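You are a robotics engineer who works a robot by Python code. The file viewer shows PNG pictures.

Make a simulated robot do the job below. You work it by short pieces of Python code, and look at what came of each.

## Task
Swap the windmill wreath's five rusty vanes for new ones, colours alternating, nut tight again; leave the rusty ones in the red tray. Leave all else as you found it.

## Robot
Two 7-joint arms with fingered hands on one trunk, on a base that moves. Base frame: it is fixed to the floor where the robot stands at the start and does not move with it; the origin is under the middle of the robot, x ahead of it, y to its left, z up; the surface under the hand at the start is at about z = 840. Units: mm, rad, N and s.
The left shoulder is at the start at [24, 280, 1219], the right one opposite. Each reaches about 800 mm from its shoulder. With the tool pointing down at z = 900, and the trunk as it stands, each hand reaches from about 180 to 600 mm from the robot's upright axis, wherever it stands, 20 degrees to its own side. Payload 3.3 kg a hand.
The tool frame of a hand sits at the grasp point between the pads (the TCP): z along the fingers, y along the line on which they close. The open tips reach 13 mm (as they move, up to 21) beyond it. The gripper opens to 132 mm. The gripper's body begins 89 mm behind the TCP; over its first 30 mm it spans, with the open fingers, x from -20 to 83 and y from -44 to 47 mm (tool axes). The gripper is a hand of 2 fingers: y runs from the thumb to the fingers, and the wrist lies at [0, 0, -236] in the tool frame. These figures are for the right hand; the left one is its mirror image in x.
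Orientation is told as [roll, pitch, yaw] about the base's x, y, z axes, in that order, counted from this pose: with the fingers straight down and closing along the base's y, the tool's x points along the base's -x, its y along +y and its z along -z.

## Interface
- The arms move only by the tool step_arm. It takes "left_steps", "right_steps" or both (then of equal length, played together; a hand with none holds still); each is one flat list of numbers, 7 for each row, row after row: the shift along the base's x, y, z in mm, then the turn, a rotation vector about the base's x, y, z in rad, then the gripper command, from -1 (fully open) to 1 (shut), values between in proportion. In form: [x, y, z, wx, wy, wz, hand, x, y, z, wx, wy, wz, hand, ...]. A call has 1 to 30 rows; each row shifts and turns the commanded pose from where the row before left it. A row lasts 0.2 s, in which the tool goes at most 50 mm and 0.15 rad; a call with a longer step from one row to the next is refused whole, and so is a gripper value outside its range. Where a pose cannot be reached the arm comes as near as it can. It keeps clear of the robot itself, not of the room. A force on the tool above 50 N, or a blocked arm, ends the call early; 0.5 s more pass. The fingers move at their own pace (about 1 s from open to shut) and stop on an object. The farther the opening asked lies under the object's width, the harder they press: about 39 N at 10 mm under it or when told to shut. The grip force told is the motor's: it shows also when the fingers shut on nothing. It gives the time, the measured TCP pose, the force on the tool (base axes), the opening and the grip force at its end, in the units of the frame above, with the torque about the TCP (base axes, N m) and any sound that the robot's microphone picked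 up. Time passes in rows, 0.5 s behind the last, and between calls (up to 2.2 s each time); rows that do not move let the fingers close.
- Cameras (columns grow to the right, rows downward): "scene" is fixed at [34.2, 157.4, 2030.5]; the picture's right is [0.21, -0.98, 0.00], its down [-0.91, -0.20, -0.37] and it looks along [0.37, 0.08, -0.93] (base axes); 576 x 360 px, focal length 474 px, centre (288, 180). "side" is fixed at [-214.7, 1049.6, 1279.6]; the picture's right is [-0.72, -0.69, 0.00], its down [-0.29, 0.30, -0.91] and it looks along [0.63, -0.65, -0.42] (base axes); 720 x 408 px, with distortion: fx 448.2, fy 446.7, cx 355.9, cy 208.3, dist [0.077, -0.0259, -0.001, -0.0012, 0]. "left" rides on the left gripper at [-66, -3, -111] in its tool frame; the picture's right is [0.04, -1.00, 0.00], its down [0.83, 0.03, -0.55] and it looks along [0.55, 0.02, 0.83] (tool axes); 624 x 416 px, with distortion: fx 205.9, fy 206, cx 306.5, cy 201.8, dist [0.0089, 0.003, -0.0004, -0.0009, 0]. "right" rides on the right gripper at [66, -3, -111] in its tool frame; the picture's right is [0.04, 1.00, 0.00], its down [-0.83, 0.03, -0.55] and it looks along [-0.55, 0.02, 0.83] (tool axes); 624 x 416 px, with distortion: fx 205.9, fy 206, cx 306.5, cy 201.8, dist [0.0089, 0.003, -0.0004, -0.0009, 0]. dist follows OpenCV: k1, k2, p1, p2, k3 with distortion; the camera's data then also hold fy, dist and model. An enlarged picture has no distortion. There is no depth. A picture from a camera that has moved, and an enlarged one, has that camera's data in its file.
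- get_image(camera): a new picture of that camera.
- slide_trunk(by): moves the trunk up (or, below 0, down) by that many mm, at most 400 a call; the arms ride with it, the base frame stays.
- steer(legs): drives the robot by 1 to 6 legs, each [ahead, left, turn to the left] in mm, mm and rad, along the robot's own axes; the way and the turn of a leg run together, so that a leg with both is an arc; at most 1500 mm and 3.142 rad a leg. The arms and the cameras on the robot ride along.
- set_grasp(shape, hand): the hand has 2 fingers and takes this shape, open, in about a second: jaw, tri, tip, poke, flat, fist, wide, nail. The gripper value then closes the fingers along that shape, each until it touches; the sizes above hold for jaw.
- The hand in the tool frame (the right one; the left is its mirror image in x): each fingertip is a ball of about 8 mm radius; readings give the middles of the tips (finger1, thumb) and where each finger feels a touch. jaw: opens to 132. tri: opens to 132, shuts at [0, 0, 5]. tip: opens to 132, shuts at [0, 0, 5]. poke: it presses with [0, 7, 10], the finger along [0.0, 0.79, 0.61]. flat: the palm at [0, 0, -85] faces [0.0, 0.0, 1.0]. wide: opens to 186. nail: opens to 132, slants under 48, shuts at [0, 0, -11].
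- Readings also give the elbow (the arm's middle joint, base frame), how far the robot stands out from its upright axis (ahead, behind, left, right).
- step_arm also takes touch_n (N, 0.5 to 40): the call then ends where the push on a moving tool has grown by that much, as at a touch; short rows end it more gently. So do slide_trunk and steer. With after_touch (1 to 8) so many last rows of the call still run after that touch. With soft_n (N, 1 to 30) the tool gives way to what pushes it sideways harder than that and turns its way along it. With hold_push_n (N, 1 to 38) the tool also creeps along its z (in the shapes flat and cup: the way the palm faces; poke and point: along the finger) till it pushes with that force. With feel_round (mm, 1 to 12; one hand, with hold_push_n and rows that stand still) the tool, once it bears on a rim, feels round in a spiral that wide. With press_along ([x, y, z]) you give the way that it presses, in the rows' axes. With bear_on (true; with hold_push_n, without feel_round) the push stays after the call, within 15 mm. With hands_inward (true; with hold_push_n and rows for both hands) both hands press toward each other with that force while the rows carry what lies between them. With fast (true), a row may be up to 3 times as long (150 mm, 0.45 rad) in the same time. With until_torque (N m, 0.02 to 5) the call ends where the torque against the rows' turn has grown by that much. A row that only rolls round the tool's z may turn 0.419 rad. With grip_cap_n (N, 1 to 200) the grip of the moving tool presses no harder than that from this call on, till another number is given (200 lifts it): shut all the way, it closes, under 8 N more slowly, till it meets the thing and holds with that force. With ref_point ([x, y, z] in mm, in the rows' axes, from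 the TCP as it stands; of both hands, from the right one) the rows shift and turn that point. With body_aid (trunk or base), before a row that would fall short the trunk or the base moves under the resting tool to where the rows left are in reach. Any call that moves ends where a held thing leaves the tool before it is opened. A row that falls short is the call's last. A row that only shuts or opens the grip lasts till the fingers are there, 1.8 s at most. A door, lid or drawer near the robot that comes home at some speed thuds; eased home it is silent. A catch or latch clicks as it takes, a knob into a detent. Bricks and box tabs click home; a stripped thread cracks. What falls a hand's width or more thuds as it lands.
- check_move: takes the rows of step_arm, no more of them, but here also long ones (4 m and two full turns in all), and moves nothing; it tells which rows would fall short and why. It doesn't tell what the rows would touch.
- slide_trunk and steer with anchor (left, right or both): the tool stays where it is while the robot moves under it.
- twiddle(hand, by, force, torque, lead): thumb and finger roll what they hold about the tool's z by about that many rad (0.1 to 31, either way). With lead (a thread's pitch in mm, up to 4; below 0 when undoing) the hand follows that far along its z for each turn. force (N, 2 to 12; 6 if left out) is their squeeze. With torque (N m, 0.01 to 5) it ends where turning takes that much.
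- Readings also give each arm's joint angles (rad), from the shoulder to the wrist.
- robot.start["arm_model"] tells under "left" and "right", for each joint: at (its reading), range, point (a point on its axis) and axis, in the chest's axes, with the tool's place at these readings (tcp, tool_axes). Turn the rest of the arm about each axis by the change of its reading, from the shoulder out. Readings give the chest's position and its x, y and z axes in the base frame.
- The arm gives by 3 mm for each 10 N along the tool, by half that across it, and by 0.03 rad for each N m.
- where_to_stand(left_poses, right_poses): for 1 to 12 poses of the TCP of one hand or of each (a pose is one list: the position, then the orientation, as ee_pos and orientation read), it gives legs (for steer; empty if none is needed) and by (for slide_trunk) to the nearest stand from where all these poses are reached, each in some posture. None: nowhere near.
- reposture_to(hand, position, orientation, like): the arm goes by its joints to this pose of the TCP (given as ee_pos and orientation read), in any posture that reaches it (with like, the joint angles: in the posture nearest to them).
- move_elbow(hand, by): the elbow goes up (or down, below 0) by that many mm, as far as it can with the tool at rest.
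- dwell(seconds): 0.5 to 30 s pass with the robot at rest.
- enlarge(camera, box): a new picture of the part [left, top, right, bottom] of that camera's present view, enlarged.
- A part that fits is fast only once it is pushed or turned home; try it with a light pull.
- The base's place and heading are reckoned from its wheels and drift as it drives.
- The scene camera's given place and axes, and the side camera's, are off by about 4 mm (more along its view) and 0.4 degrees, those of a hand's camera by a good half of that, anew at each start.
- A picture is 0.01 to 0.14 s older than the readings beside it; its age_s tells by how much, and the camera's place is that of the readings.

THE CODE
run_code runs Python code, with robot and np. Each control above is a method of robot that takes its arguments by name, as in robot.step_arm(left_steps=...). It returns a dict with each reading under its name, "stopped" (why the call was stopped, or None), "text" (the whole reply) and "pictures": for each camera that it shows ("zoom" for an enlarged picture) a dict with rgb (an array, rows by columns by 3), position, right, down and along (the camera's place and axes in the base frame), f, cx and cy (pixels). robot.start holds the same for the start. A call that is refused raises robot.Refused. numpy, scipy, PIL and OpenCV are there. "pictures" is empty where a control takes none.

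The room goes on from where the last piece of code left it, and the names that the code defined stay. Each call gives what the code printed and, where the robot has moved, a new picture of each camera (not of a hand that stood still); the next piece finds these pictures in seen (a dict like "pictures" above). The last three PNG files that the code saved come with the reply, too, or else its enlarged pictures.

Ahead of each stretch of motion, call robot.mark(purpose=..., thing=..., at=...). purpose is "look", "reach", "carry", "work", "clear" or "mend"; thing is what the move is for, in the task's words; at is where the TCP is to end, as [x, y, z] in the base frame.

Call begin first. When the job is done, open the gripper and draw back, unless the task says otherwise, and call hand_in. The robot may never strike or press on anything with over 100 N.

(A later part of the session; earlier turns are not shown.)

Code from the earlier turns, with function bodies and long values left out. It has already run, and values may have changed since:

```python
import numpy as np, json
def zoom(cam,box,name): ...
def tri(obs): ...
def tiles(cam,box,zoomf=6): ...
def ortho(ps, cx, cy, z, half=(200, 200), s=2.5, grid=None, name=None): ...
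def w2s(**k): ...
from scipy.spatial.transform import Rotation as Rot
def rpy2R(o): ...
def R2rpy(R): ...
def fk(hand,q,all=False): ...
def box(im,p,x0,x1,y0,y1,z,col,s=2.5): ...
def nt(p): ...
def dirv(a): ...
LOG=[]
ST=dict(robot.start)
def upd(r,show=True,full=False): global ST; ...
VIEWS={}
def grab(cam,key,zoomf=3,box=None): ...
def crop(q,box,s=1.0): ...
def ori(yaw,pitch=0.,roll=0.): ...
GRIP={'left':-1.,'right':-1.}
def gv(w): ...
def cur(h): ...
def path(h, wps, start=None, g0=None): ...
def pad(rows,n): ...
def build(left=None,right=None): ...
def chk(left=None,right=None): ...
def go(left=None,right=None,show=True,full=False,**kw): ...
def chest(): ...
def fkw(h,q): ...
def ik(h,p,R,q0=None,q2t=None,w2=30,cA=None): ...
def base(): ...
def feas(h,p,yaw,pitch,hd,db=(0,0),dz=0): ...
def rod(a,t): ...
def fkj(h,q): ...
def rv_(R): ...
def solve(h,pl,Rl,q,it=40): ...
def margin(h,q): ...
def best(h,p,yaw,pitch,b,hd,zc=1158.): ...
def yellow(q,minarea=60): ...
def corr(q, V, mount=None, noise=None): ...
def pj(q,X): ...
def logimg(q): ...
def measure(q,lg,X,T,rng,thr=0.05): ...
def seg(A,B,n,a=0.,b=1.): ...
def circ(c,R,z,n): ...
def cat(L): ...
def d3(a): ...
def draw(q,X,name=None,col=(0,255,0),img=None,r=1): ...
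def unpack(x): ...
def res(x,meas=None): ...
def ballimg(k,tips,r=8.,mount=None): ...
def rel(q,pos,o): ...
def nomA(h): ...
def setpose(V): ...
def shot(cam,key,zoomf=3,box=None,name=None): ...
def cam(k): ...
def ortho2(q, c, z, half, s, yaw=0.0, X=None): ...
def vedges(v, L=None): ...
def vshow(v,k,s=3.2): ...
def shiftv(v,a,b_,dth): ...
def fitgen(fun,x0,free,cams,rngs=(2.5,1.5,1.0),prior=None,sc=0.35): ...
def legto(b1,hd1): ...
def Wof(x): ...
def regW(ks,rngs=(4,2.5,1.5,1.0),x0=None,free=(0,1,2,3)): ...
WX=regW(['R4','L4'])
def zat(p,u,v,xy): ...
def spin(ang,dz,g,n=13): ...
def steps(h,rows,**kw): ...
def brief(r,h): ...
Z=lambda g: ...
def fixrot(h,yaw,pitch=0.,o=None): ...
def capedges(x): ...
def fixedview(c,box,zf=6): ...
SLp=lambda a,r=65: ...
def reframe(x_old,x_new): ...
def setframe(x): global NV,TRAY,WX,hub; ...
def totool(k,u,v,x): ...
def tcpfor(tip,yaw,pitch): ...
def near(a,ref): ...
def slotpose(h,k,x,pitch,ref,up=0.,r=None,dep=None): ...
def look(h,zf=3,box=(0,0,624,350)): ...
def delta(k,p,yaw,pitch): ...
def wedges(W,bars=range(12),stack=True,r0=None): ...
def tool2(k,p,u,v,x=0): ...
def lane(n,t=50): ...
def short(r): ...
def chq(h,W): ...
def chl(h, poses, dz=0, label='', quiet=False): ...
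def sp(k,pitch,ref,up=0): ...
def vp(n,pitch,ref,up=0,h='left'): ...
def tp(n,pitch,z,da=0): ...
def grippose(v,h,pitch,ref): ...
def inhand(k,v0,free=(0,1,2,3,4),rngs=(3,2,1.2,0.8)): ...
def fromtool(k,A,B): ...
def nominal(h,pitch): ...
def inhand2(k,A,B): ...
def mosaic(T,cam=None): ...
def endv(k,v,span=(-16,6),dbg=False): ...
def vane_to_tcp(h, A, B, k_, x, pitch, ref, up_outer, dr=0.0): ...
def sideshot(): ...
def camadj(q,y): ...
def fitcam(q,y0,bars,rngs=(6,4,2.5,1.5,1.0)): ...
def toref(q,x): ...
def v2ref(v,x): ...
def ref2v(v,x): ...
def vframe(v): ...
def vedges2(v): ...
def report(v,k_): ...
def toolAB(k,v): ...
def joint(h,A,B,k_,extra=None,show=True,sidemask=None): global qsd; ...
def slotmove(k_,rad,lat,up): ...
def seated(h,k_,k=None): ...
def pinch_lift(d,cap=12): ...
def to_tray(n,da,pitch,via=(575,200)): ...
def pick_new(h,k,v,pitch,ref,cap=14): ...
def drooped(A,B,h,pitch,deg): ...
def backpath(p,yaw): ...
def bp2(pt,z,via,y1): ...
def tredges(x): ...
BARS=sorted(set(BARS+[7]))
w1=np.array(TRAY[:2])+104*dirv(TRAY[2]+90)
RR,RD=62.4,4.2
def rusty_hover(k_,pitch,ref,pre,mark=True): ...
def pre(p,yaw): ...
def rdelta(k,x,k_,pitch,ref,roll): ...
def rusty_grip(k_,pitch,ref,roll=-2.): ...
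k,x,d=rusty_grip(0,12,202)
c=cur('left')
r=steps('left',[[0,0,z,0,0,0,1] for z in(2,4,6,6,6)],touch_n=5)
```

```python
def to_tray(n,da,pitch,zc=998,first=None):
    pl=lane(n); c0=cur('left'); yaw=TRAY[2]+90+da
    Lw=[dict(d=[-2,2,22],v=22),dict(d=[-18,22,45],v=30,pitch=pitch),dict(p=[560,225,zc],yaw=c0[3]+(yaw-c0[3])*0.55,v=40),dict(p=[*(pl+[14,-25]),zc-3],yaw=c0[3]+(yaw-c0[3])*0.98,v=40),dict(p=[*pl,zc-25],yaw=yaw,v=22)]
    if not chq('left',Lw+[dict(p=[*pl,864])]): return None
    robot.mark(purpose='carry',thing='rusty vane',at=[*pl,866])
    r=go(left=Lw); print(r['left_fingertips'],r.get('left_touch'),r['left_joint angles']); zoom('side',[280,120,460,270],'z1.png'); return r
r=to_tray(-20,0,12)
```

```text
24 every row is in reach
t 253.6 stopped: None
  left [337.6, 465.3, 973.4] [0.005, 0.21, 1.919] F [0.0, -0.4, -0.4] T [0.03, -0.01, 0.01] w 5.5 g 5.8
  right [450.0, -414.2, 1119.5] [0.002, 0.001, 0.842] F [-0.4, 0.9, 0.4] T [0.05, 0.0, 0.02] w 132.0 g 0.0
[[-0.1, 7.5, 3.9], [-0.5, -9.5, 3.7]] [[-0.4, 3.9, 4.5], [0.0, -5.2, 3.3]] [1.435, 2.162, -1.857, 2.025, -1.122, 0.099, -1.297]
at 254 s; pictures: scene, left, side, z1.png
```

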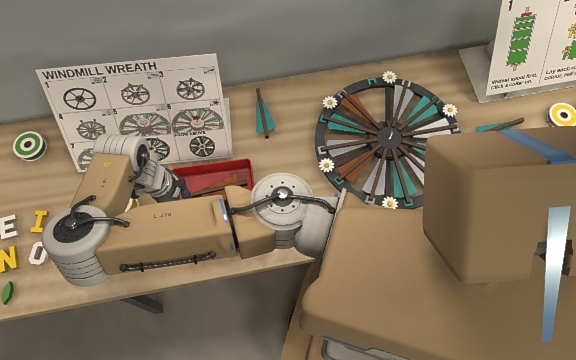

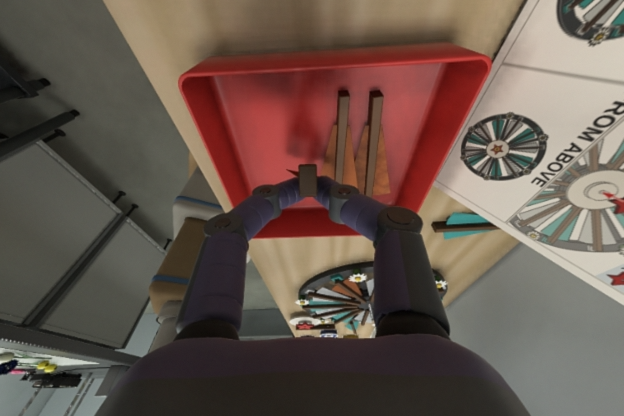

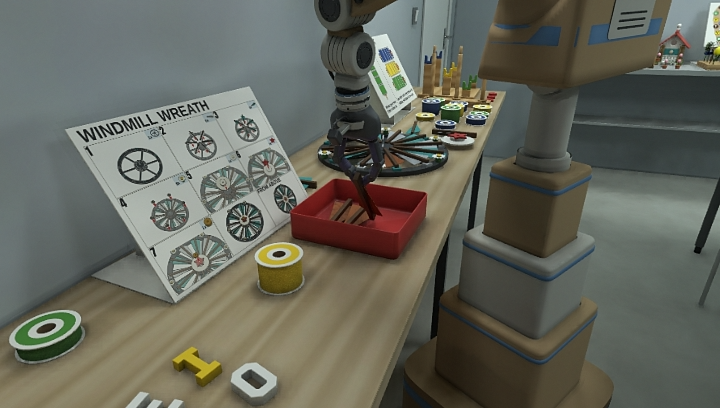

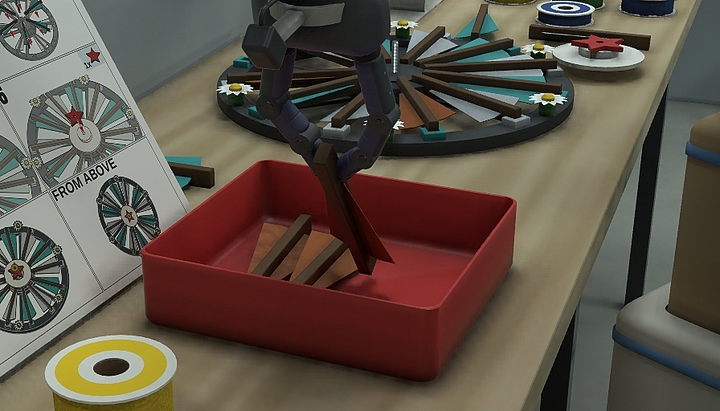

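```python
pl=lane(-21,52); robot.mark(purpose='carry',thing='rusty vane',at=[*pl,866])
Lw=[dict(p=[*lane(-21,4),975],v=24),dict(p=[*lane(-21,10),955],v=22),dict(p=[*lane(-21,32),925],v=20),dict(p=[*lane(-21,46),895],v=18),dict(p=[*lane(-21,52),872],v=12)]
if chq('left',Lw):
    r=go(left=Lw); print(r['left_fingertips'],r.get('left_touch'),r['left_joint angles']); z=zoom('side',[280,150,440,270],'z1.png')
```

```text
9 every row is in reach
t 255.9 stopped: None
  left [334.1, 467.6, 873.0] [0.001, 0.212, 1.917] F [-0.5, 0.6, 0.1] T [-0.01, 0.02, -0.04] w 4.1 g 5.2
  right [450.0, -414.0, 1119.5] [0.002, 0.001, 0.842] F [0.6, -0.7, -0.5] T [-0.01, -0.01, 0.0] w 132.0 g 0.1
[[-0.1, 6.3, 3.8], [-0.5, -9.5, 3.7]] [[-0.1, 4.0, 4.4], [-0.2, -6.5, 3.9]] [1.614, 1.99, -2.419, 1.787, -0.737, 0.037, -1.398]
at 256 s; pictures: scene, left, side, z1.png
```

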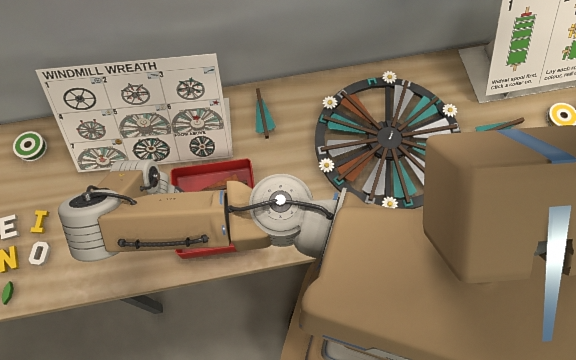

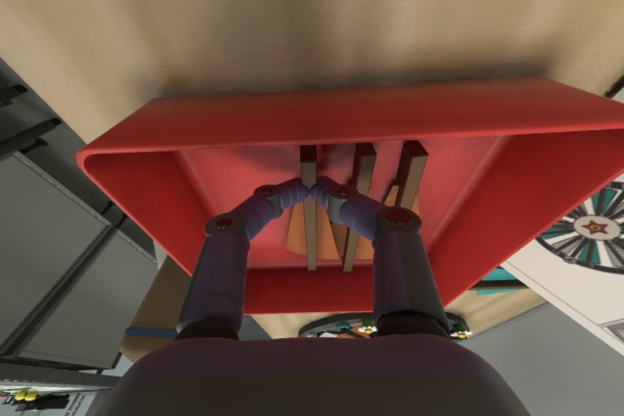

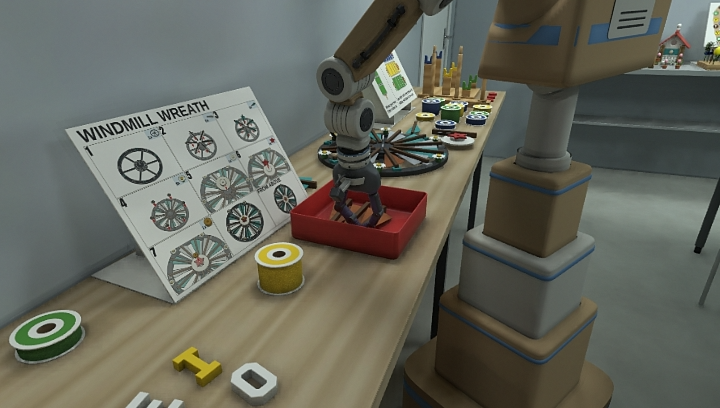

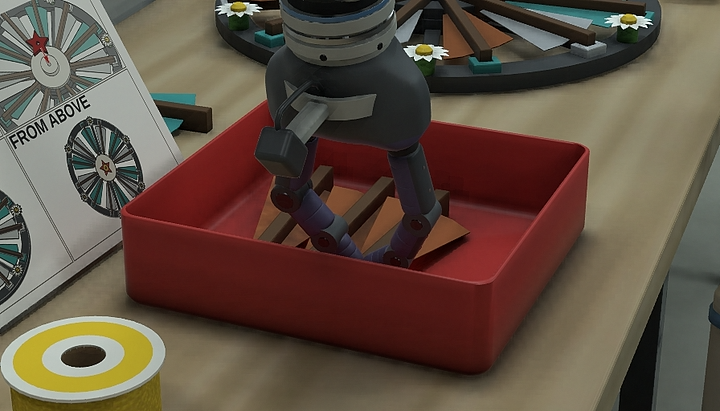

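```python
for L_ in LOG:
    if L_.get('left_grip_force',0)>2 and L_.get('left_width',0)>2.5 and L_['clock']>100:
        print(L_['clock'],L_['left_ee_pos'],np.round(np.degrees(L_['left_orientation']),0),L_['left_width'],L_['left_grip_force'],L_['left_fingertips'],L_.get('left_touch'))
print([l for l in LOG[-4]['text'].split('\n')])
```

```text
140.4 [689.2, -42.4, 875.7] [  0.  12. 112.] 7.5 15.1 [[-0.1, 11.2, 5.3], [0.1, -10.1, 2.4]] [[1.5, 6.0, 10.1], [0.9, -6.0, 4.4]]
142.2 [690.5, -41.4, 891.2] [  0.  12. 112.] 7.5 15.0 [[-0.1, 11.2, 5.3], [0.1, -10.1, 2.4]] [[2.3, 7.3, 9.7], [0.9, -5.8, 5.3]]
144.5 [688.8, -43.2, 1029.4] [  0.  12. 112.] 7.1 14.6 [[0.1, 10.5, 4.8], [-0.2, -11.3, 4.3]] [[2.8, 6.8, 9.8], [1.3, -7.4, 4.8]]
148.6 [397.4, 493.4, 933.2] [ -0.  12. 118.] 7.0 6.9 [[0.0, 7.5, 4.2], [-0.3, -13.1, 4.8]] [[-0.7, 2.8, 6.1], [-0.6, -7.8, 4.8]]
149.6 [397.9, 487.2, 878.7] [  0.  12. 118.] 7.0 6.9 [[-0.1, 9.0, 4.2], [-0.8, -10.7, 4.4]] [[0.2, 3.7, 5.1], [0.4, -6.6, 4.6]]
151.3 [398.6, 488.0, 866.0] [ -0.  12. 118.] 6.2 8.7 [[0.0, 8.5, 5.5], [-0.8, -10.7, 4.4]] [[0.0, 3.8, 5.0], [0.0, -6.0, 4.9]]
159.0 [459.0, 236.6, 860.3] [-0. 12. 30.] 7.8 10.7 [[-0.5, 12.4, 5.0], [-0.7, -9.2, 4.2]] [[1.0, 7.9, 6.9], [1.1, -3.8, 5.0]]
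163.4 [459.7, 242.8, 858.3] [ 0. 12. 30.] 6.7 5.5 [[0.5, 11.1, 5.1], [-0.6, -11.1, 3.7]] [[0.9, 5.7, 5.9], [1.6, -5.0, 5.2]]
164.3 [461.7, 244.8, 866.3] [-0. 12. 30.] 6.8 5.4 [[0.5, 11.1, 5.1], [-0.6, -11.1, 3.7]] [[1.4, 6.2, 5.6], [0.5, -5.8, 5.4]]
167.9 [464.5, 245.9, 857.5] [ 0. 12. 28.] 5.9 14.0 [[0.8, 10.3, 4.3], [0.2, -9.1, 4.0]] [[-0.6, 4.3, 5.2], [0.1, -5.5, 4.3]]
169.0 [465.3, 246.9, 881.4] [ 0. 12. 28.] 5.9 13.8 [[0.8, 10.3, 4.3], [0.2, -9.1, 4.0]] [[-0.4, 5.1, 4.8], [0.3, -4.8, 3.5]]
174.0 [687.4, -38.5, 893.6] [  0.  12. 112.] 5.9 14.2 [[0.8, 10.3, 4.3], [0.2, -9.1, 4.0]] [[-0.4, 5.1, 4.1], [-0.9, -4.6, 3.5]]
175.3 [687.9, -35.2, 885.5] [ -0.  12. 112.] 5.9 14.1 [[0.8, 10.3, 4.3], [0.2, -9.1, 4.0]] [[-0.3, 5.1, 4.2], [0.6, -4.8, 3.9]]
176.7 [686.9, -34.8, 881.2] [ -0.  12. 112.] 5.9 14.1 [[0.8, 10.3, 4.3], [0.2, -9.1, 4.0]] [[-0.3, 4.3, 4.6], [0.1, -4.3, 3.8]]
178.0 [685.8, -35.2, 880.9] [ -0.  12. 112.] 5.9 13.8 [[0.8, 10.3, 4.3], [0.2, -9.1, 4.0]] [[0.0, 4.6, 5.9], [0.5, -4.7, 4.2]]
184.3 [628.6, -34.3, 875.0] [ 0.  5. 52.] 8.6 12.0 [[0.0, 11.2, 5.1], [0.1, -9.8, 4.3]] [[-0.3, 6.0, 4.9], [2.8, -5.9, 5.7]]
185.8 [627.9, -34.2, 899.5] [ 0.  5. 52.] 7.3 5.4 [[0.0, 11.2, 5.1], [0.3, -11.1, 4.2]] [[0.2, 6.0, 5.1], [2.0, -7.0, 6.0]]
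186.6 [627.9, -33.9, 899.3] [ 0.  5. 52.] 6.7 6.2 [[0.0, 11.2, 5.1], [0.3, -11.1, 4.2]] [[-0.3, 4.6, 5.1], [2.0, -5.6, 5.4]]
191.4 [369.0, 475.5, 924.6] [  0.  12. 112.] 6.0 6.4 [[0.0, 11.2, 5.1], [-1.2, -10.9, 5.3]] [[0.4, 4.8, 5.4], [-0.2, -5.2, 4.9]]
192.6 [365.3, 478.8, 878.4] [ -0.  12. 113.] 6.0 6.4 [[0.0, 11.2, 5.1], [-1.2, -10.9, 5.3]] [[0.7, 5.3, 6.7], [-0.1, -4.9, 4.7]]
193.9 [367.9, 475.5, 863.9] [ -0.  12. 113.] 6.0 6.1 [[0.0, 11.2, 5.1], [-1.2, -10.9, 5.3]] [[-0.1, 4.9, 5.3], [-0.4, -5.4, 5.6]]
201.3 [151.8, 740.7, 857.2] [  0. -10. 104.] 6.3 13.9 [[-0.2, 10.2, 5.5], [-0.5, -10.3, 4.3]] [[0.2, 4.5, 5.1], [-0.8, -4.7, 3.5]]
202.6 [156.6, 731.1, 889.0] [  0. -10. 104.] 6.3 14.6 [[-0.2, 10.2, 5.5], [-0.5, -10.3, 4.3]] [[-0.2, 5.2, 4.7], [-0.6, -5.4, 3.6]]
211.7 [439.9, 461.7, 857.8] [-0.  4. 55.] 7.0 14.1 [[-0.5, 10.8, 4.9], [-0.1, -9.9, 4.1]] [[0.1, 5.5, 4.4], [0.1, -5.1, 3.5]]
213.5 [435.5, 463.4, 962.6] [ 0.  4. 55.] 7.0 14.3 [[-0.5, 10.8, 4.9], [-0.1, -9.9, 4.1]] [[0.1, 5.1, 4.9], [0.6, -4.9, 3.8]]
218.8 [631.2, -30.3, 894.3] [-0.  4. 52.] 7.0 14.0 [[-0.5, 10.8, 4.9], [-0.1, -9.9, 4.1]] [[-0.3, 5.2, 4.8], [-0.5, -4.4, 4.4]]
220.2 [632.7, -28.0, 886.5] [ 0.  4. 52.] 7.0 14.1 [[-0.5, 10.8, 4.9], [-0.1, -9.9, 4.1]] [[0.7, 4.9, 5.4], [-0.2, -4.5, 4.3]]
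222.0 [632.1, -29.5, 880.9] [ 0.  4. 52.] 7.0 13.7 [[-0.5, 10.8, 4.9], [-0.1, -9.9, 4.1]] [[-0.1, 5.1, 5.0], [0.3, -5.0, 4.6]]
245.3 [720.3, 38.4, 875.8] [  -2.   12. -158.] 8.8 8.3 [[0.4, 11.1, 4.7], [0.0, -11.6, 4.6]] [[-0.1, 5.7, 5.8], [1.5, -5.0, 3.1]]
246.9 [720.6, 39.4, 897.2] [  -2.   12. -158.] 8.9 5.4 [[-0.2, 9.7, 3.6], [0.7, -13.5, 3.1]] [[1.2, 4.5, 7.0], [0.7, -7.1, 4.5]]
253.6 [337.6, 465.3, 973.4] [  0.  12. 110.] 5.5 5.8 [[-0.1, 7.5, 3.9], [-0.5, -9.5, 3.7]] [[-0.4, 3.9, 4.5], [0.0, -5.2, 3.3]]
255.9 [334.1, 467.6, 873.0] [  0.  12. 110.] 4.1 5.2 [[-0.1, 6.3, 3.8], [-0.5, -9.5, 3.7]] [[-0.1, 4.0, 4.4], [-0.2, -6.5, 3.9]]
['clock: 245.3', 'left_ee_pos: [720.3, 38.4, 875.8]', 'left_orientation: [-0.037, 0.208, -2.753]', 'left_wrist_force: [1.5, -3.0, 0.9]', 'left_mean force: [0.44, -0.8, 0.22]', 'left_torque: [-0.01, -0.02, 0.02]', 'left_width: 8.8', 'left_grip_force: 8.3', 'left_shape: jaw', 'left_fingertips: [[0.4, 11.1, 4.7], [0.0, -11.6, 4.6]]', 'left_touch: [[-0.1, 5.7, 5.8], [1.5, -5.0, 3.1]]', 'left_joint angles: [1.066, -0.073, -0.953, 0.457, -1.073, -0.923, 0.579]', 'left_elbow: [505.0, 146.7, 1218.9]', 'right_ee_pos: [448.1, -417.1, 1118.8]', 'right_orientation: [0.002, 0.001, 0.844]', 'right_wrist_force: [0.0, 0.1, 0.3]', 'right_mean force: [-0.04, -0.03, -0.02]', 'right_torque: [0.0, -0.03, -0.02]', 'right_width: 132.0', 'right_grip_force: 0.0', 'right_shape: tip', 'right_fingertips: [[0.3, 73.8, 4.7], [-0.3, -74.3, 5.3]]', 'right_joint angles: [2.157, 0.986, -1.904, 2.375, -1.456, 0.332, 0.414]', 'right_elbow: [330.1, -584.2, 1436.0]', "left joints allow a turn about the tool's z of: [3.84, -4.014]", 'trunk travel left (down, up): [-624.0, 137.0]', 'robot x, y, heading: [202.8, -59.9, -0.1]', 'stands out: [536.0, 296.0, 338.0, 577.0]', 'chest position: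 [206.5, -64.8, 1342.4]', 'chest axes: [[0.9952, -0.0978, -0.0073], [0.0978, 0.9952, 0.0017], [0.0071, -0.0024, 1.0]]']
at 256 s; pictures: none, as the robot has not moved
```

```python
RR,RD=62.8,5.3
r=steps('left',[[0,0,-4,0,0,0,1],[0,0,-3,0,0,0,1],Z(gv(17))]); brief(r,'left')
c=cur('left'); robot.mark(purpose='clear',thing='rusty vane',at=[c[0],c[1],935])
r=go(left=[dict(d=[0,0,18],v=18),dict(d=[2,-6,48],v=26)],show=False)
zoom('side',[280,150,440,270],'z1.png')
def pre(p,yaw): return [dict(p=[520,290,960],yaw=165,pitch=10,g=gv(17),v=45),dict(p=p+[-25,25,50],yaw=yaw-12,pitch=10,v=45),dict(p=p+[-3,3,22],yaw=yaw,pitch=10,v=35),dict(p=p,v=12)]
r=rusty_hover(1,10,232,pre)
```

```text
257.2 None [335.0, 468.0, 866.0] [0.001, 0.21, 1.917] F [-1.0, 0.1, -0.1] mean None T [-0.02, 0.0, 0.02] w 17.3 g 0.0 q7 -1.398 []
19 every row is in reach
t 262.7 stopped: None
  left [705.8, 61.8, 888.5] [0.003, 0.174, -2.226] F [0.3, 0.0, 0.1] T [-0.05, -0.05, 0.0] w 17.3 g 0.0
  right [447.9, -416.3, 1118.7] [0.003, 0.001, 0.842] F [-0.5, 0.9, 0.1] T [-0.01, 0.01, -0.05] w 132.0 g 0.0
[[-0.3, 15.8, 5.5], [0.0, -17.1, 4.1]] [1.347, -0.112, -2.009, 0.579, -1.18, 0.035, 1.796]
at 263 s; pictures: scene, left, side, z1.png
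```

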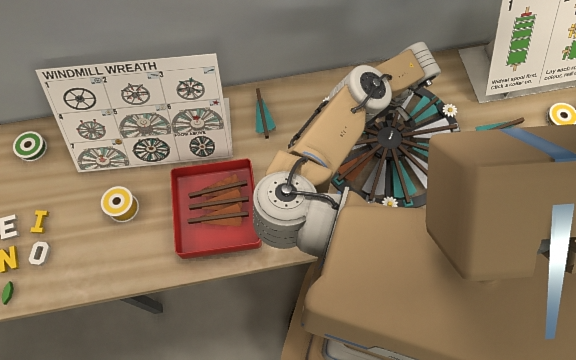

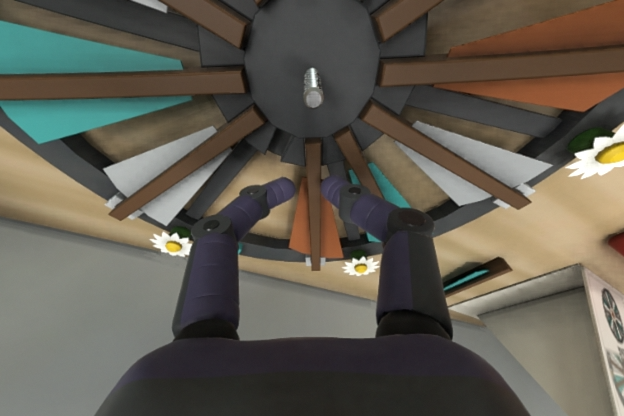

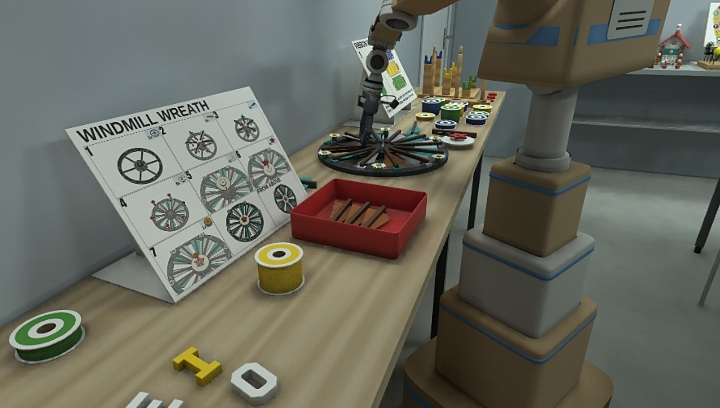

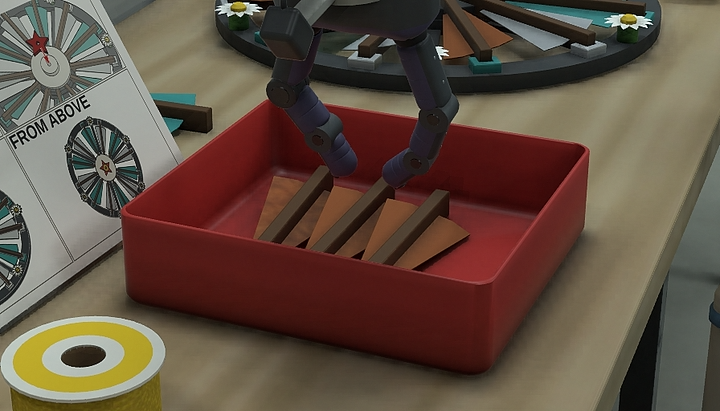

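```python
GRIP['left']=gv(15)
k,x,d=rusty_grip(1,10,232,roll=0.)
```

```text
['l139'] [665.93  15.21  22.26  -0.27] (283, 0.69, 0.22)
[ -3.64   3.11 -13.52] [ 3.12  1.47 -3.28]
264.2 None [703.1, 63.1, 875.0] [-0.006, 0.179, -2.227] F [-0.1, 0.2, 0.2] mean None T [0.02, -0.03, -0.02] w 15.2 g 0.1 q7 1.784 []
[[-0.6, 15.3, 4.2], [-0.3, -16.3, 5.4]] None
['l140'] [666.74  14.82  22.33  -0.27] (250, 0.8, 0.14)
left over (rad,left,up) -0.11686186943451625 -0.32153585091781917 -0.5596086527846182
at 264 s; pictures: scene, left, side, z1.png
```

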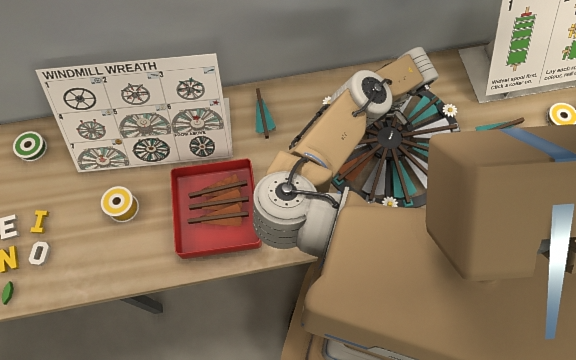

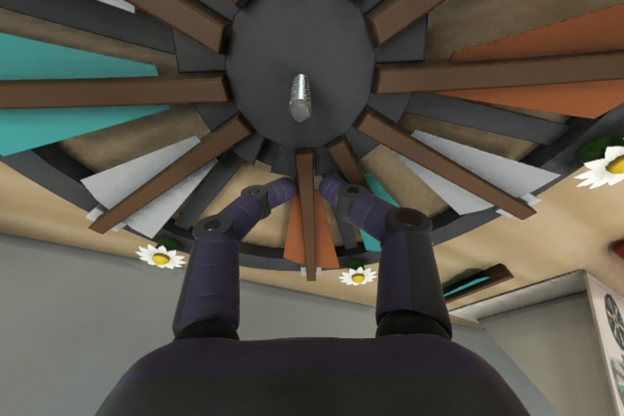

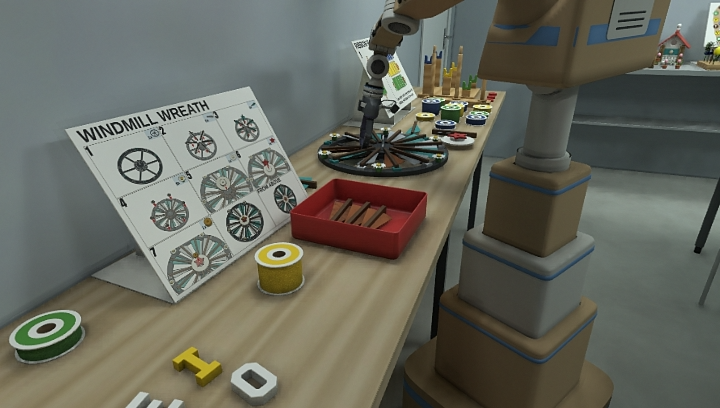

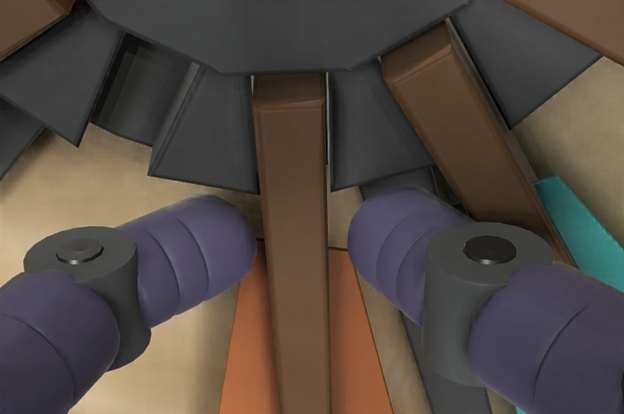

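```python
m=slotmove(1,-0.7,-0.3,-0.8)
r=steps('left',[[*m,0,0,0,gv(15)],Z(1),Z(1),Z(1)],grip_cap_n=13); brief(r,'left'); print(r['left_fingertips'],r.get('left_touch'))
c=cur('left'); robot.mark(purpose='carry',thing='rusty vane',at=[c[0],c[1],c[2]+24])
r=steps('left',[[0,0,z,0,0,0,1] for z in(2,4,6,6,6)],touch_n=5); brief(r,'left'); print(r['left_fingertips'],r.get('left_touch'),r['left_joint angles'])
z=zoom('side',[312,108,460,182],'z1.png')
```

```text
265.6 None [701.7, 63.4, 874.1] [-0.004, 0.179, -2.227] F [0.6, 0.6, 0.9] mean [-0.1, -0.28, -0.21] T [0.01, -0.03, 0.01] w 7.6 g 5.7 q7 1.778 []
[[0.5, 11.2, 5.4], [0.6, -11.4, 3.7]] [[-0.1, 4.5, 5.1], [0.4, -6.2, 5.0]]
267.2 None [703.5, 64.5, 900.2] [-0.004, 0.179, -2.227] F [0.6, 0.6, 0.4] mean None T [0.03, 0.01, -0.02] w 7.6 g 6.0 q7 1.829 []
[[0.5, 11.2, 5.4], [0.6, -11.4, 3.7]] [[0.3, 5.1, 5.1], [0.9, -6.2, 4.9]] [1.374, -0.063, -1.96, 0.686, -1.222, -0.021, 1.829]
at 267 s; pictures: scene, left, side, z1.png
```

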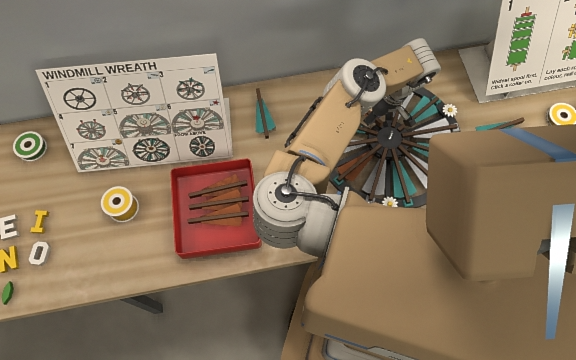

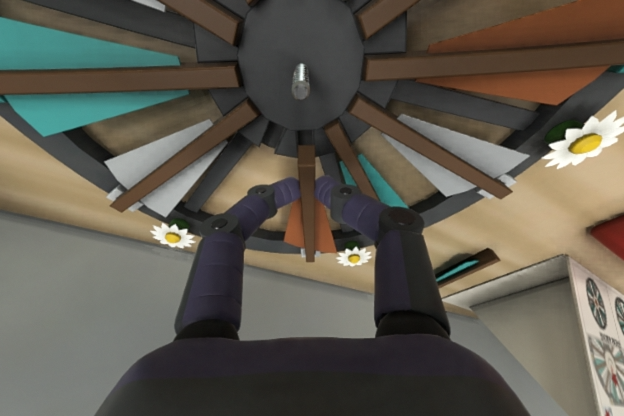

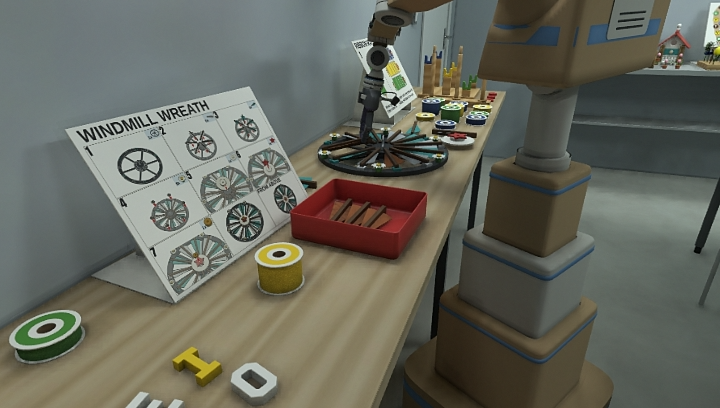

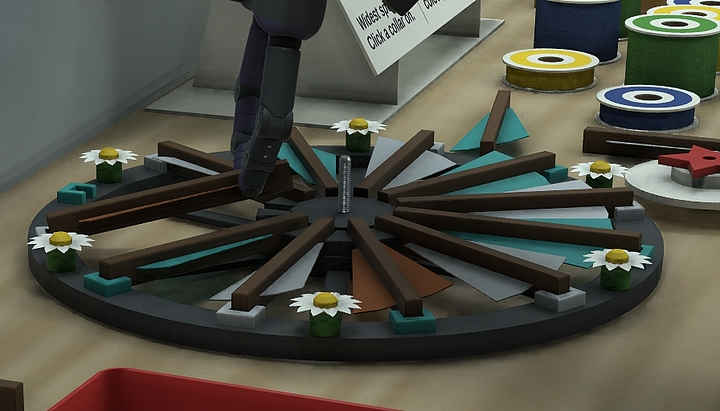

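```python
r=steps('left',[Z(gv(3.4)),Z(gv(3.4))],grip_cap_n=14); brief(r,'left'); print(r['left_fingertips'],r.get('left_touch'))
z=zoom('side',[312,108,460,182],'z1.png')
```

```text
268.4 None [700.5, 65.4, 899.7] [-0.004, 0.179, -2.227] F [-0.1, 0.3, -0.1] mean [0.11, -0.09, -0.74] T [-0.01, -0.01, 0.01] w 7.6 g 6.4 q7 1.843 []
[[0.5, 11.2, 5.4], [0.6, -11.4, 3.7]] [[-0.5, 4.9, 5.3], [0.6, -5.8, 5.2]]
at 268 s; pictures: scene, side, z1.png
```

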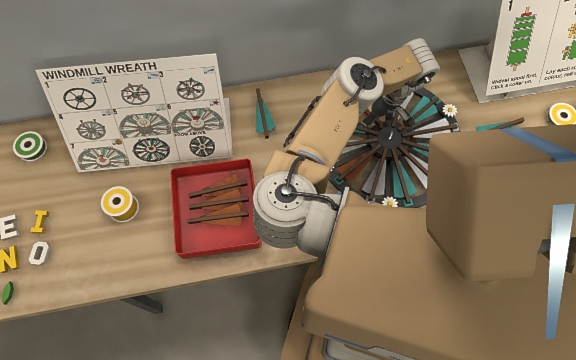

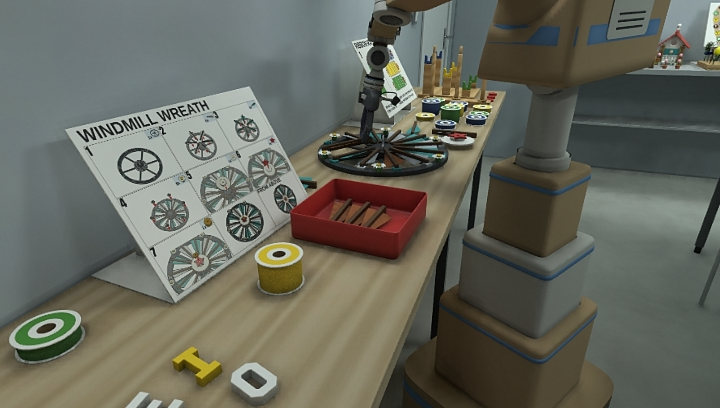

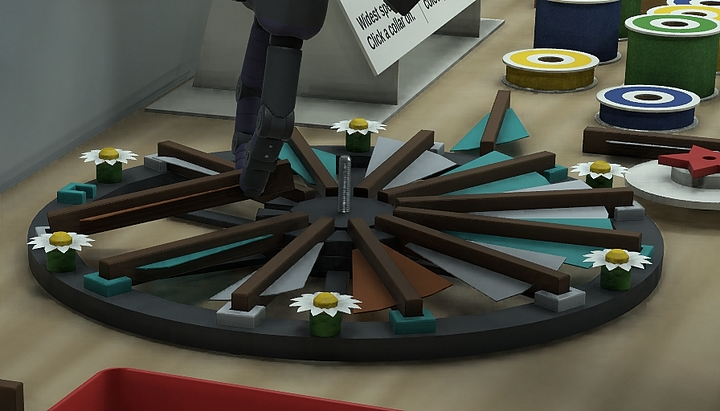

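```python
GRIP['left']=gv(3.4)
for zc in (1045,1030):
  for t_ in (0,-25):
    pl=lane(-54,t_); yaw=TRAY[2]+90
    Lw=[dict(d=[0,0,50],v=26),dict(p=[690,78,1010],yaw=226,v=32),dict(p=[640,140,zc],yaw=205,v=40),dict(p=[470,330,zc],yaw=140,v=40),dict(p=[*pl,zc-8],yaw=yaw,v=36),dict(p=[*pl,975],v=30),dict(p=[*lane(-54,52),872])]
    print(zc,t_,chq('left',Lw))
```

```text
27 every row is in reach
1045 0 True
27 left hand would fall short: row 18 (row 18: joint 4, 5 at its end (1 is at the shoulder); short by 20.0 mm and 0.07 rad; another posture of the arm reaches the last pose; with body_aid the robot looks for a place from which the ro
1045 -25 False
26 every row is in reach
1030 0 True
26 every row is in reach
1030 -25 True
at 268 s; pictures: scene, side
```

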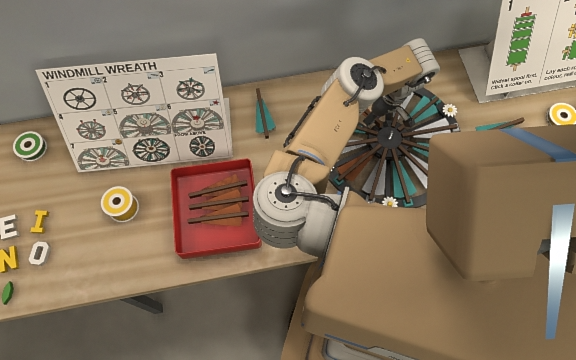

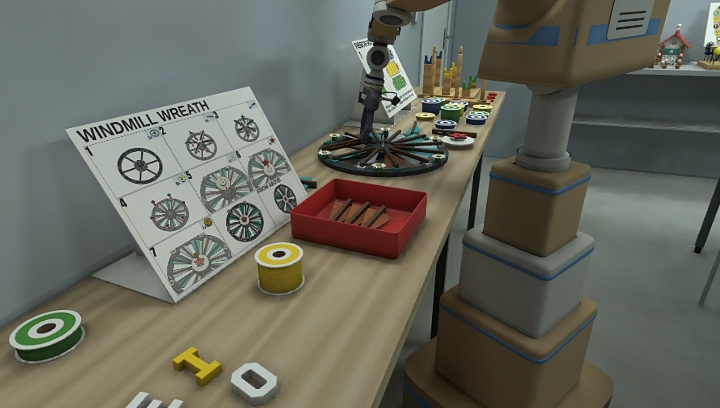

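```python
c=cur('left'); robot.mark(purpose='carry',thing='rusty vane',at=[*lane(-54,52),866])
r=go(left=[dict(d=[1,1,22],v=22),dict(d=[2,6,98],v=33)]); print(r['left_fingertips'],r.get('left_touch'))
z=zoom('side',[290,70,470,185],'z1.png')
```

```text
t 269.9 stopped: None
  left [703.0, 72.7, 1020.6] [-0.001, 0.175, -2.228] F [-0.1, -0.5, -1.1] T [-0.01, -0.01, -0.01] w 7.1 g 6.1
  right [447.8, -416.2, 1118.2] [0.006, -0.001, 0.843] F [-0.6, -1.1, -0.9] T [0.0, -0.02, 0.02] w 132.0 g 0.1
[[0.5, 11.2, 5.4], [0.6, -11.4, 3.7]] [[1.1, 5.5, 5.9], [0.9, -6.0, 5.1]]
at 270 s; pictures: scene, left, side, z1.png
```

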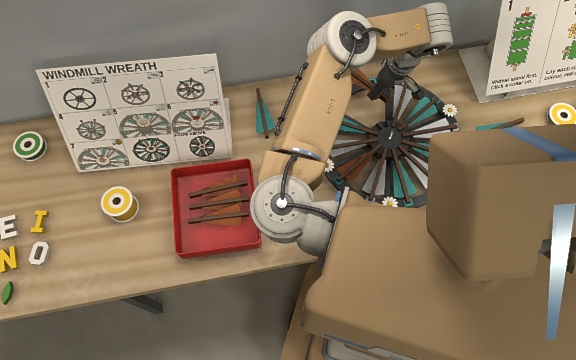

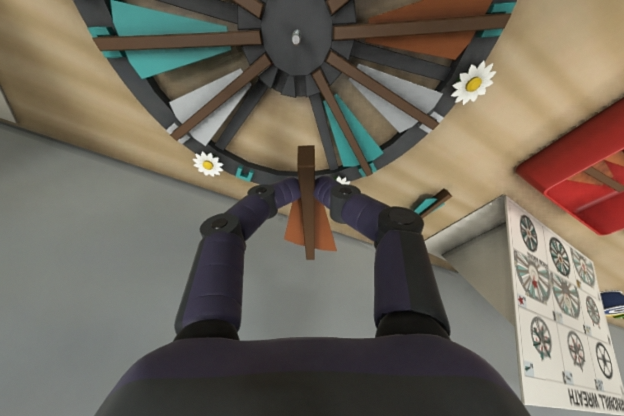

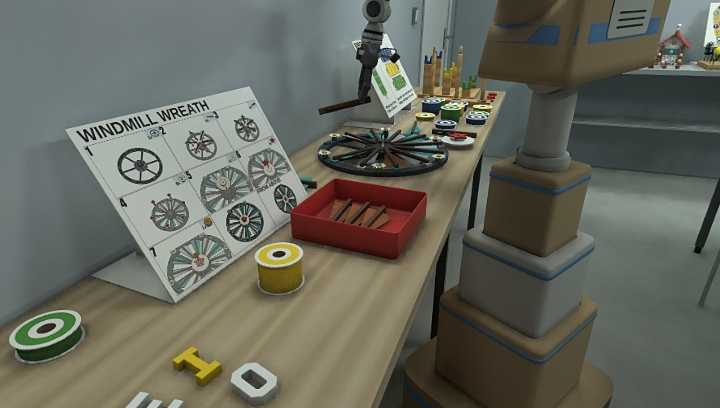

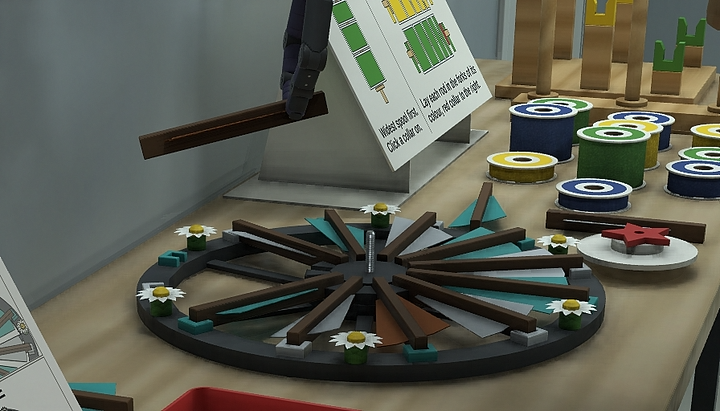

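```python
pl=lane(-54,46); yaw=TRAY[2]+90
Lw=[dict(p=[660,120,1025],yaw=212,v=30),dict(p=[470,330,1025],yaw=142,v=38),dict(p=[*(pl+[22,-26]),1010],yaw=yaw+1,v=38),dict(p=[*pl,985],yaw=yaw,v=22)]
if chq('left',Lw+[dict(p=[*lane(-54,52),866])]):
    r=go(left=Lw); print(r['left_fingertips'],r.get('left_touch'),r['left_joint angles']); z=zoom('side',[280,120,460,270],'z1.png')
```

```text
22 every row is in reach
t 274.9 stopped: None
  left [306.9, 451.3, 982.6] [0.003, 0.171, 1.919] F [0.3, -0.7, -0.3] T [0.02, 0.01, -0.01] w 7.7 g 6.6
  right [448.4, -415.2, 1120.0] [0.004, 0.0, 0.845] F [-0.6, 0.4, 0.7] T [-0.01, 0.0, 0.0] w 132.0 g 0.1
[[-0.4, 10.2, 5.8], [0.6, -11.4, 3.7]] [[-0.6, 4.6, 5.6], [-0.3, -5.4, 4.2]] [1.374, 2.272, -1.826, 2.176, -1.108, 0.045, -1.265]
at 275 s; pictures: scene, left, side, z1.png
```

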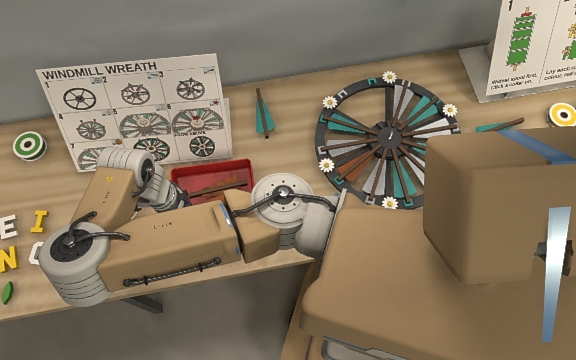

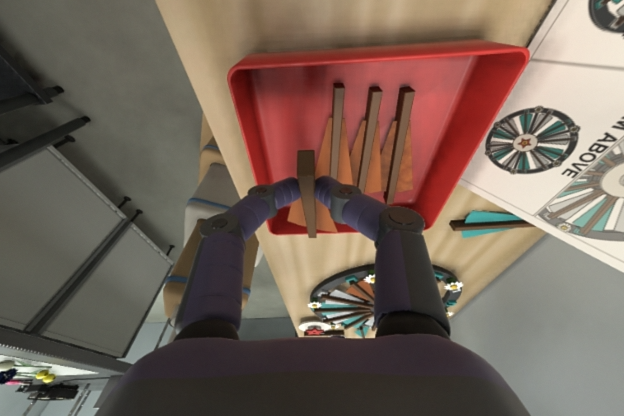

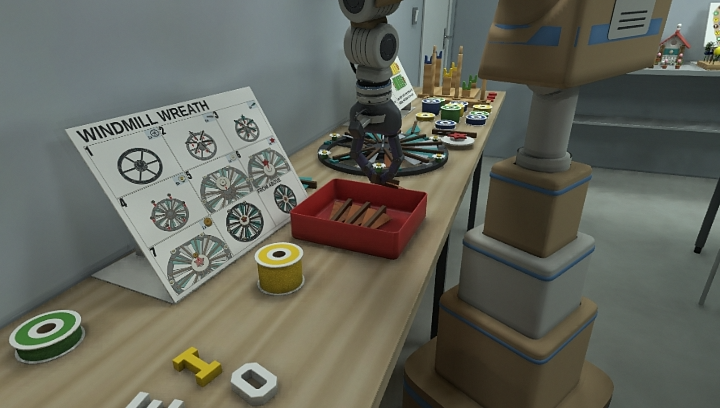

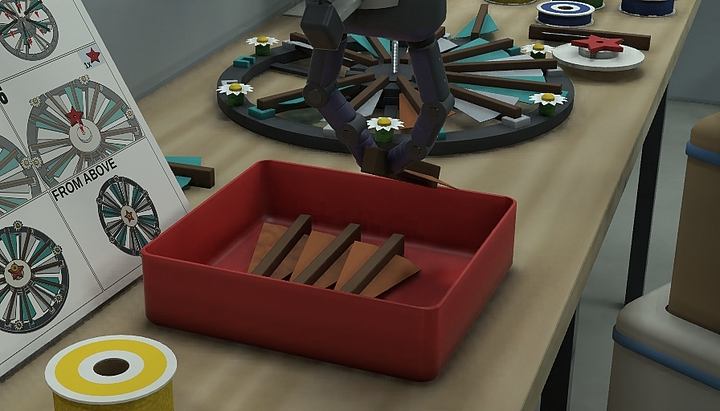

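```python
g=GRIP['left']
r=go(left=[dict(p=[*lane(-54,42),925],v=30),dict(p=[*lane(-54,49),885],v=20),dict(p=[*lane(-54,52),866],v=10)]); print(r['left_fingertips'],r.get('left_touch'))
z=zoom('side',[280,150,440,270],'z1.png')
```

```text
t 276.7 stopped: None
  left [305.1, 454.7, 866.3] [0.0, 0.177, 1.916] F [0.3, -0.4, -1.0] T [-0.05, 0.0, 0.0] w 7.6 g 6.9
  right [448.2, -415.2, 1119.8] [0.004, 0.002, 0.845] F [0.1, -1.1, -0.2] T [0.02, -0.04, 0.0] w 132.0 g 0.0
[[0.3, 11.3, 5.0], [0.6, -11.4, 3.7]] [[0.6, 5.6, 4.1], [0.4, -5.1, 4.6]]
at 277 s; pictures: scene, left, side, z1.png
```

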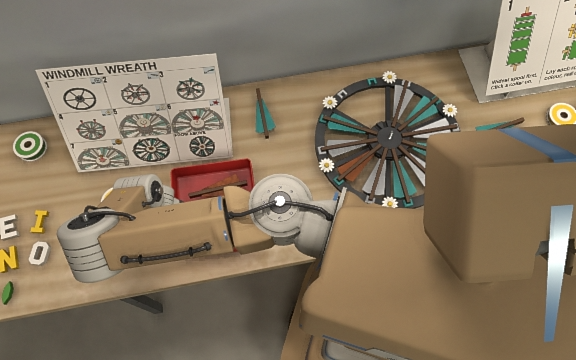

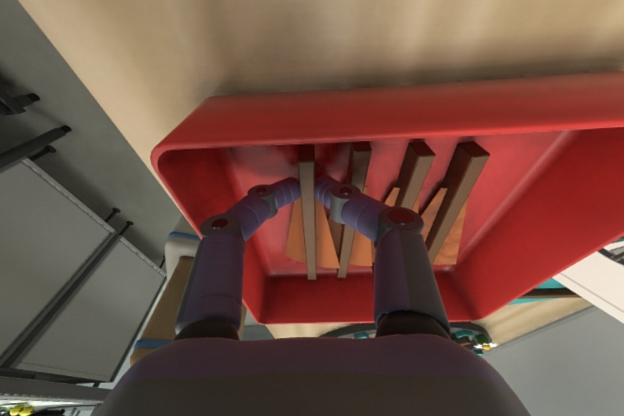

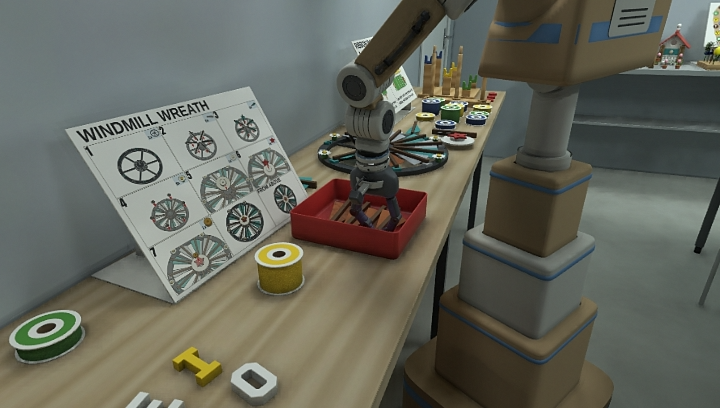

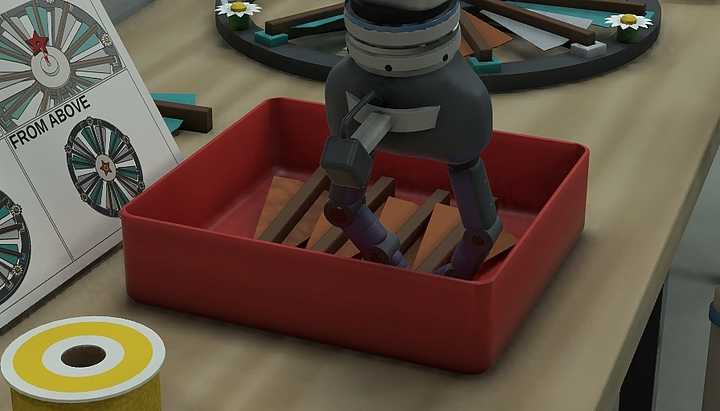

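```python
c=cur('left'); robot.mark(purpose='clear',thing='rusty vane',at=[c[0],c[1],935])
r=go(left=[dict(d=[0,0,-1],g=gv(16),gnow=True),dict(d=[0,0,18],v=18),dict(d=[5,-6,48],v=26)],show=False)
def pre(p,yaw): return [dict(p=[480,270,955],yaw=35,pitch=4,g=gv(16),v=45),dict(p=p+[-20,25,48],yaw=yaw+12,pitch=2,v=45),dict(p=p+[-2,3,22],yaw=yaw,pitch=2,v=35),dict(p=p,v=12)]
r=rusty_hover(4,2,-38,pre)
```

```text
23 every row is in reach
t 283.5 stopped: None
  left [616.1, 51.3, 889.2] [-0.001, 0.033, -0.66] F [0.6, -0.6, -0.3] T [-0.02, 0.0, 0.0] w 16.7 g 0.2
  right [448.0, -416.5, 1118.6] [0.004, 0.0, 0.845] F [0.2, 0.9, -0.2] T [-0.01, 0.01, -0.02] w 132.0 g 0.1
[[0.0, 14.3, 5.6], [0.1, -17.0, 3.2]] [1.454, 0.14, -2.054, 1.281, -1.082, 0.04, -2.529]
at 283 s; pictures: scene, left, side
```

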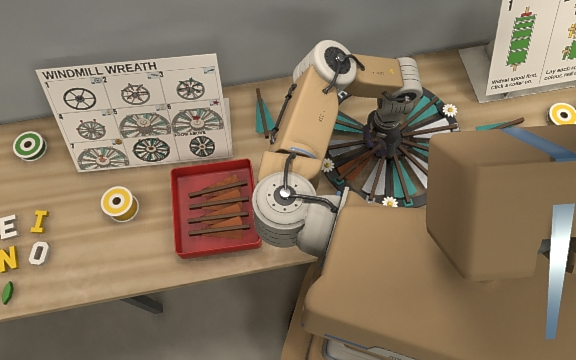

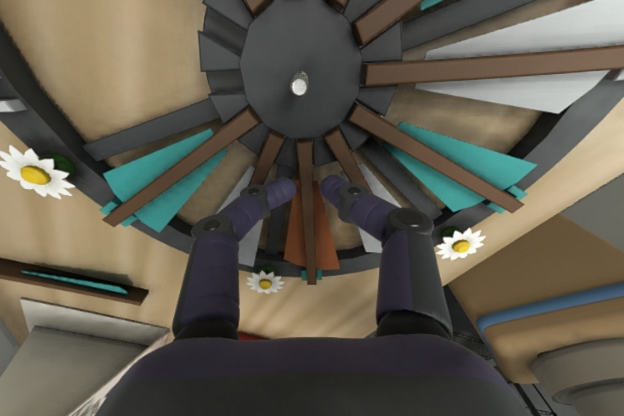

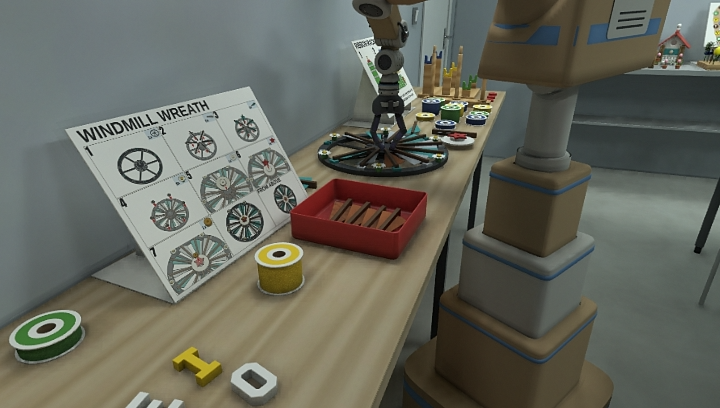

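```python
BARS=[b for b in BARS if b not in (0,1)]
RR,RD=62.5,5.6
k,x,d=rusty_grip(4,2,-38,roll=0.)
```

```text
['l141'] [666.53  15.52  22.37   0.31] (242, 0.59, 0.25)
[  0.73   1.32 -15.75] [-1.13  1.07  5.02]
284.8 None [615.8, 54.5, 874.6] [0.0, 0.034, -0.651] F [-0.2, -0.6, -0.6] mean None T [0.02, 0.01, 0.0] w 16.8 g 0.1 q7 -2.546 []
[[0.0, 14.3, 5.6], [0.1, -17.0, 3.2]] [[-3.4, 29.9, 1.9], None]
['l142'] [666.67  15.71  22.31  -0.77] (224, 0.6, 0.19)
left over (rad,left,up) -1.2016185523447511 0.886596936946868 -1.356873656973221
at 285 s; pictures: scene, left, side, z1.png
```

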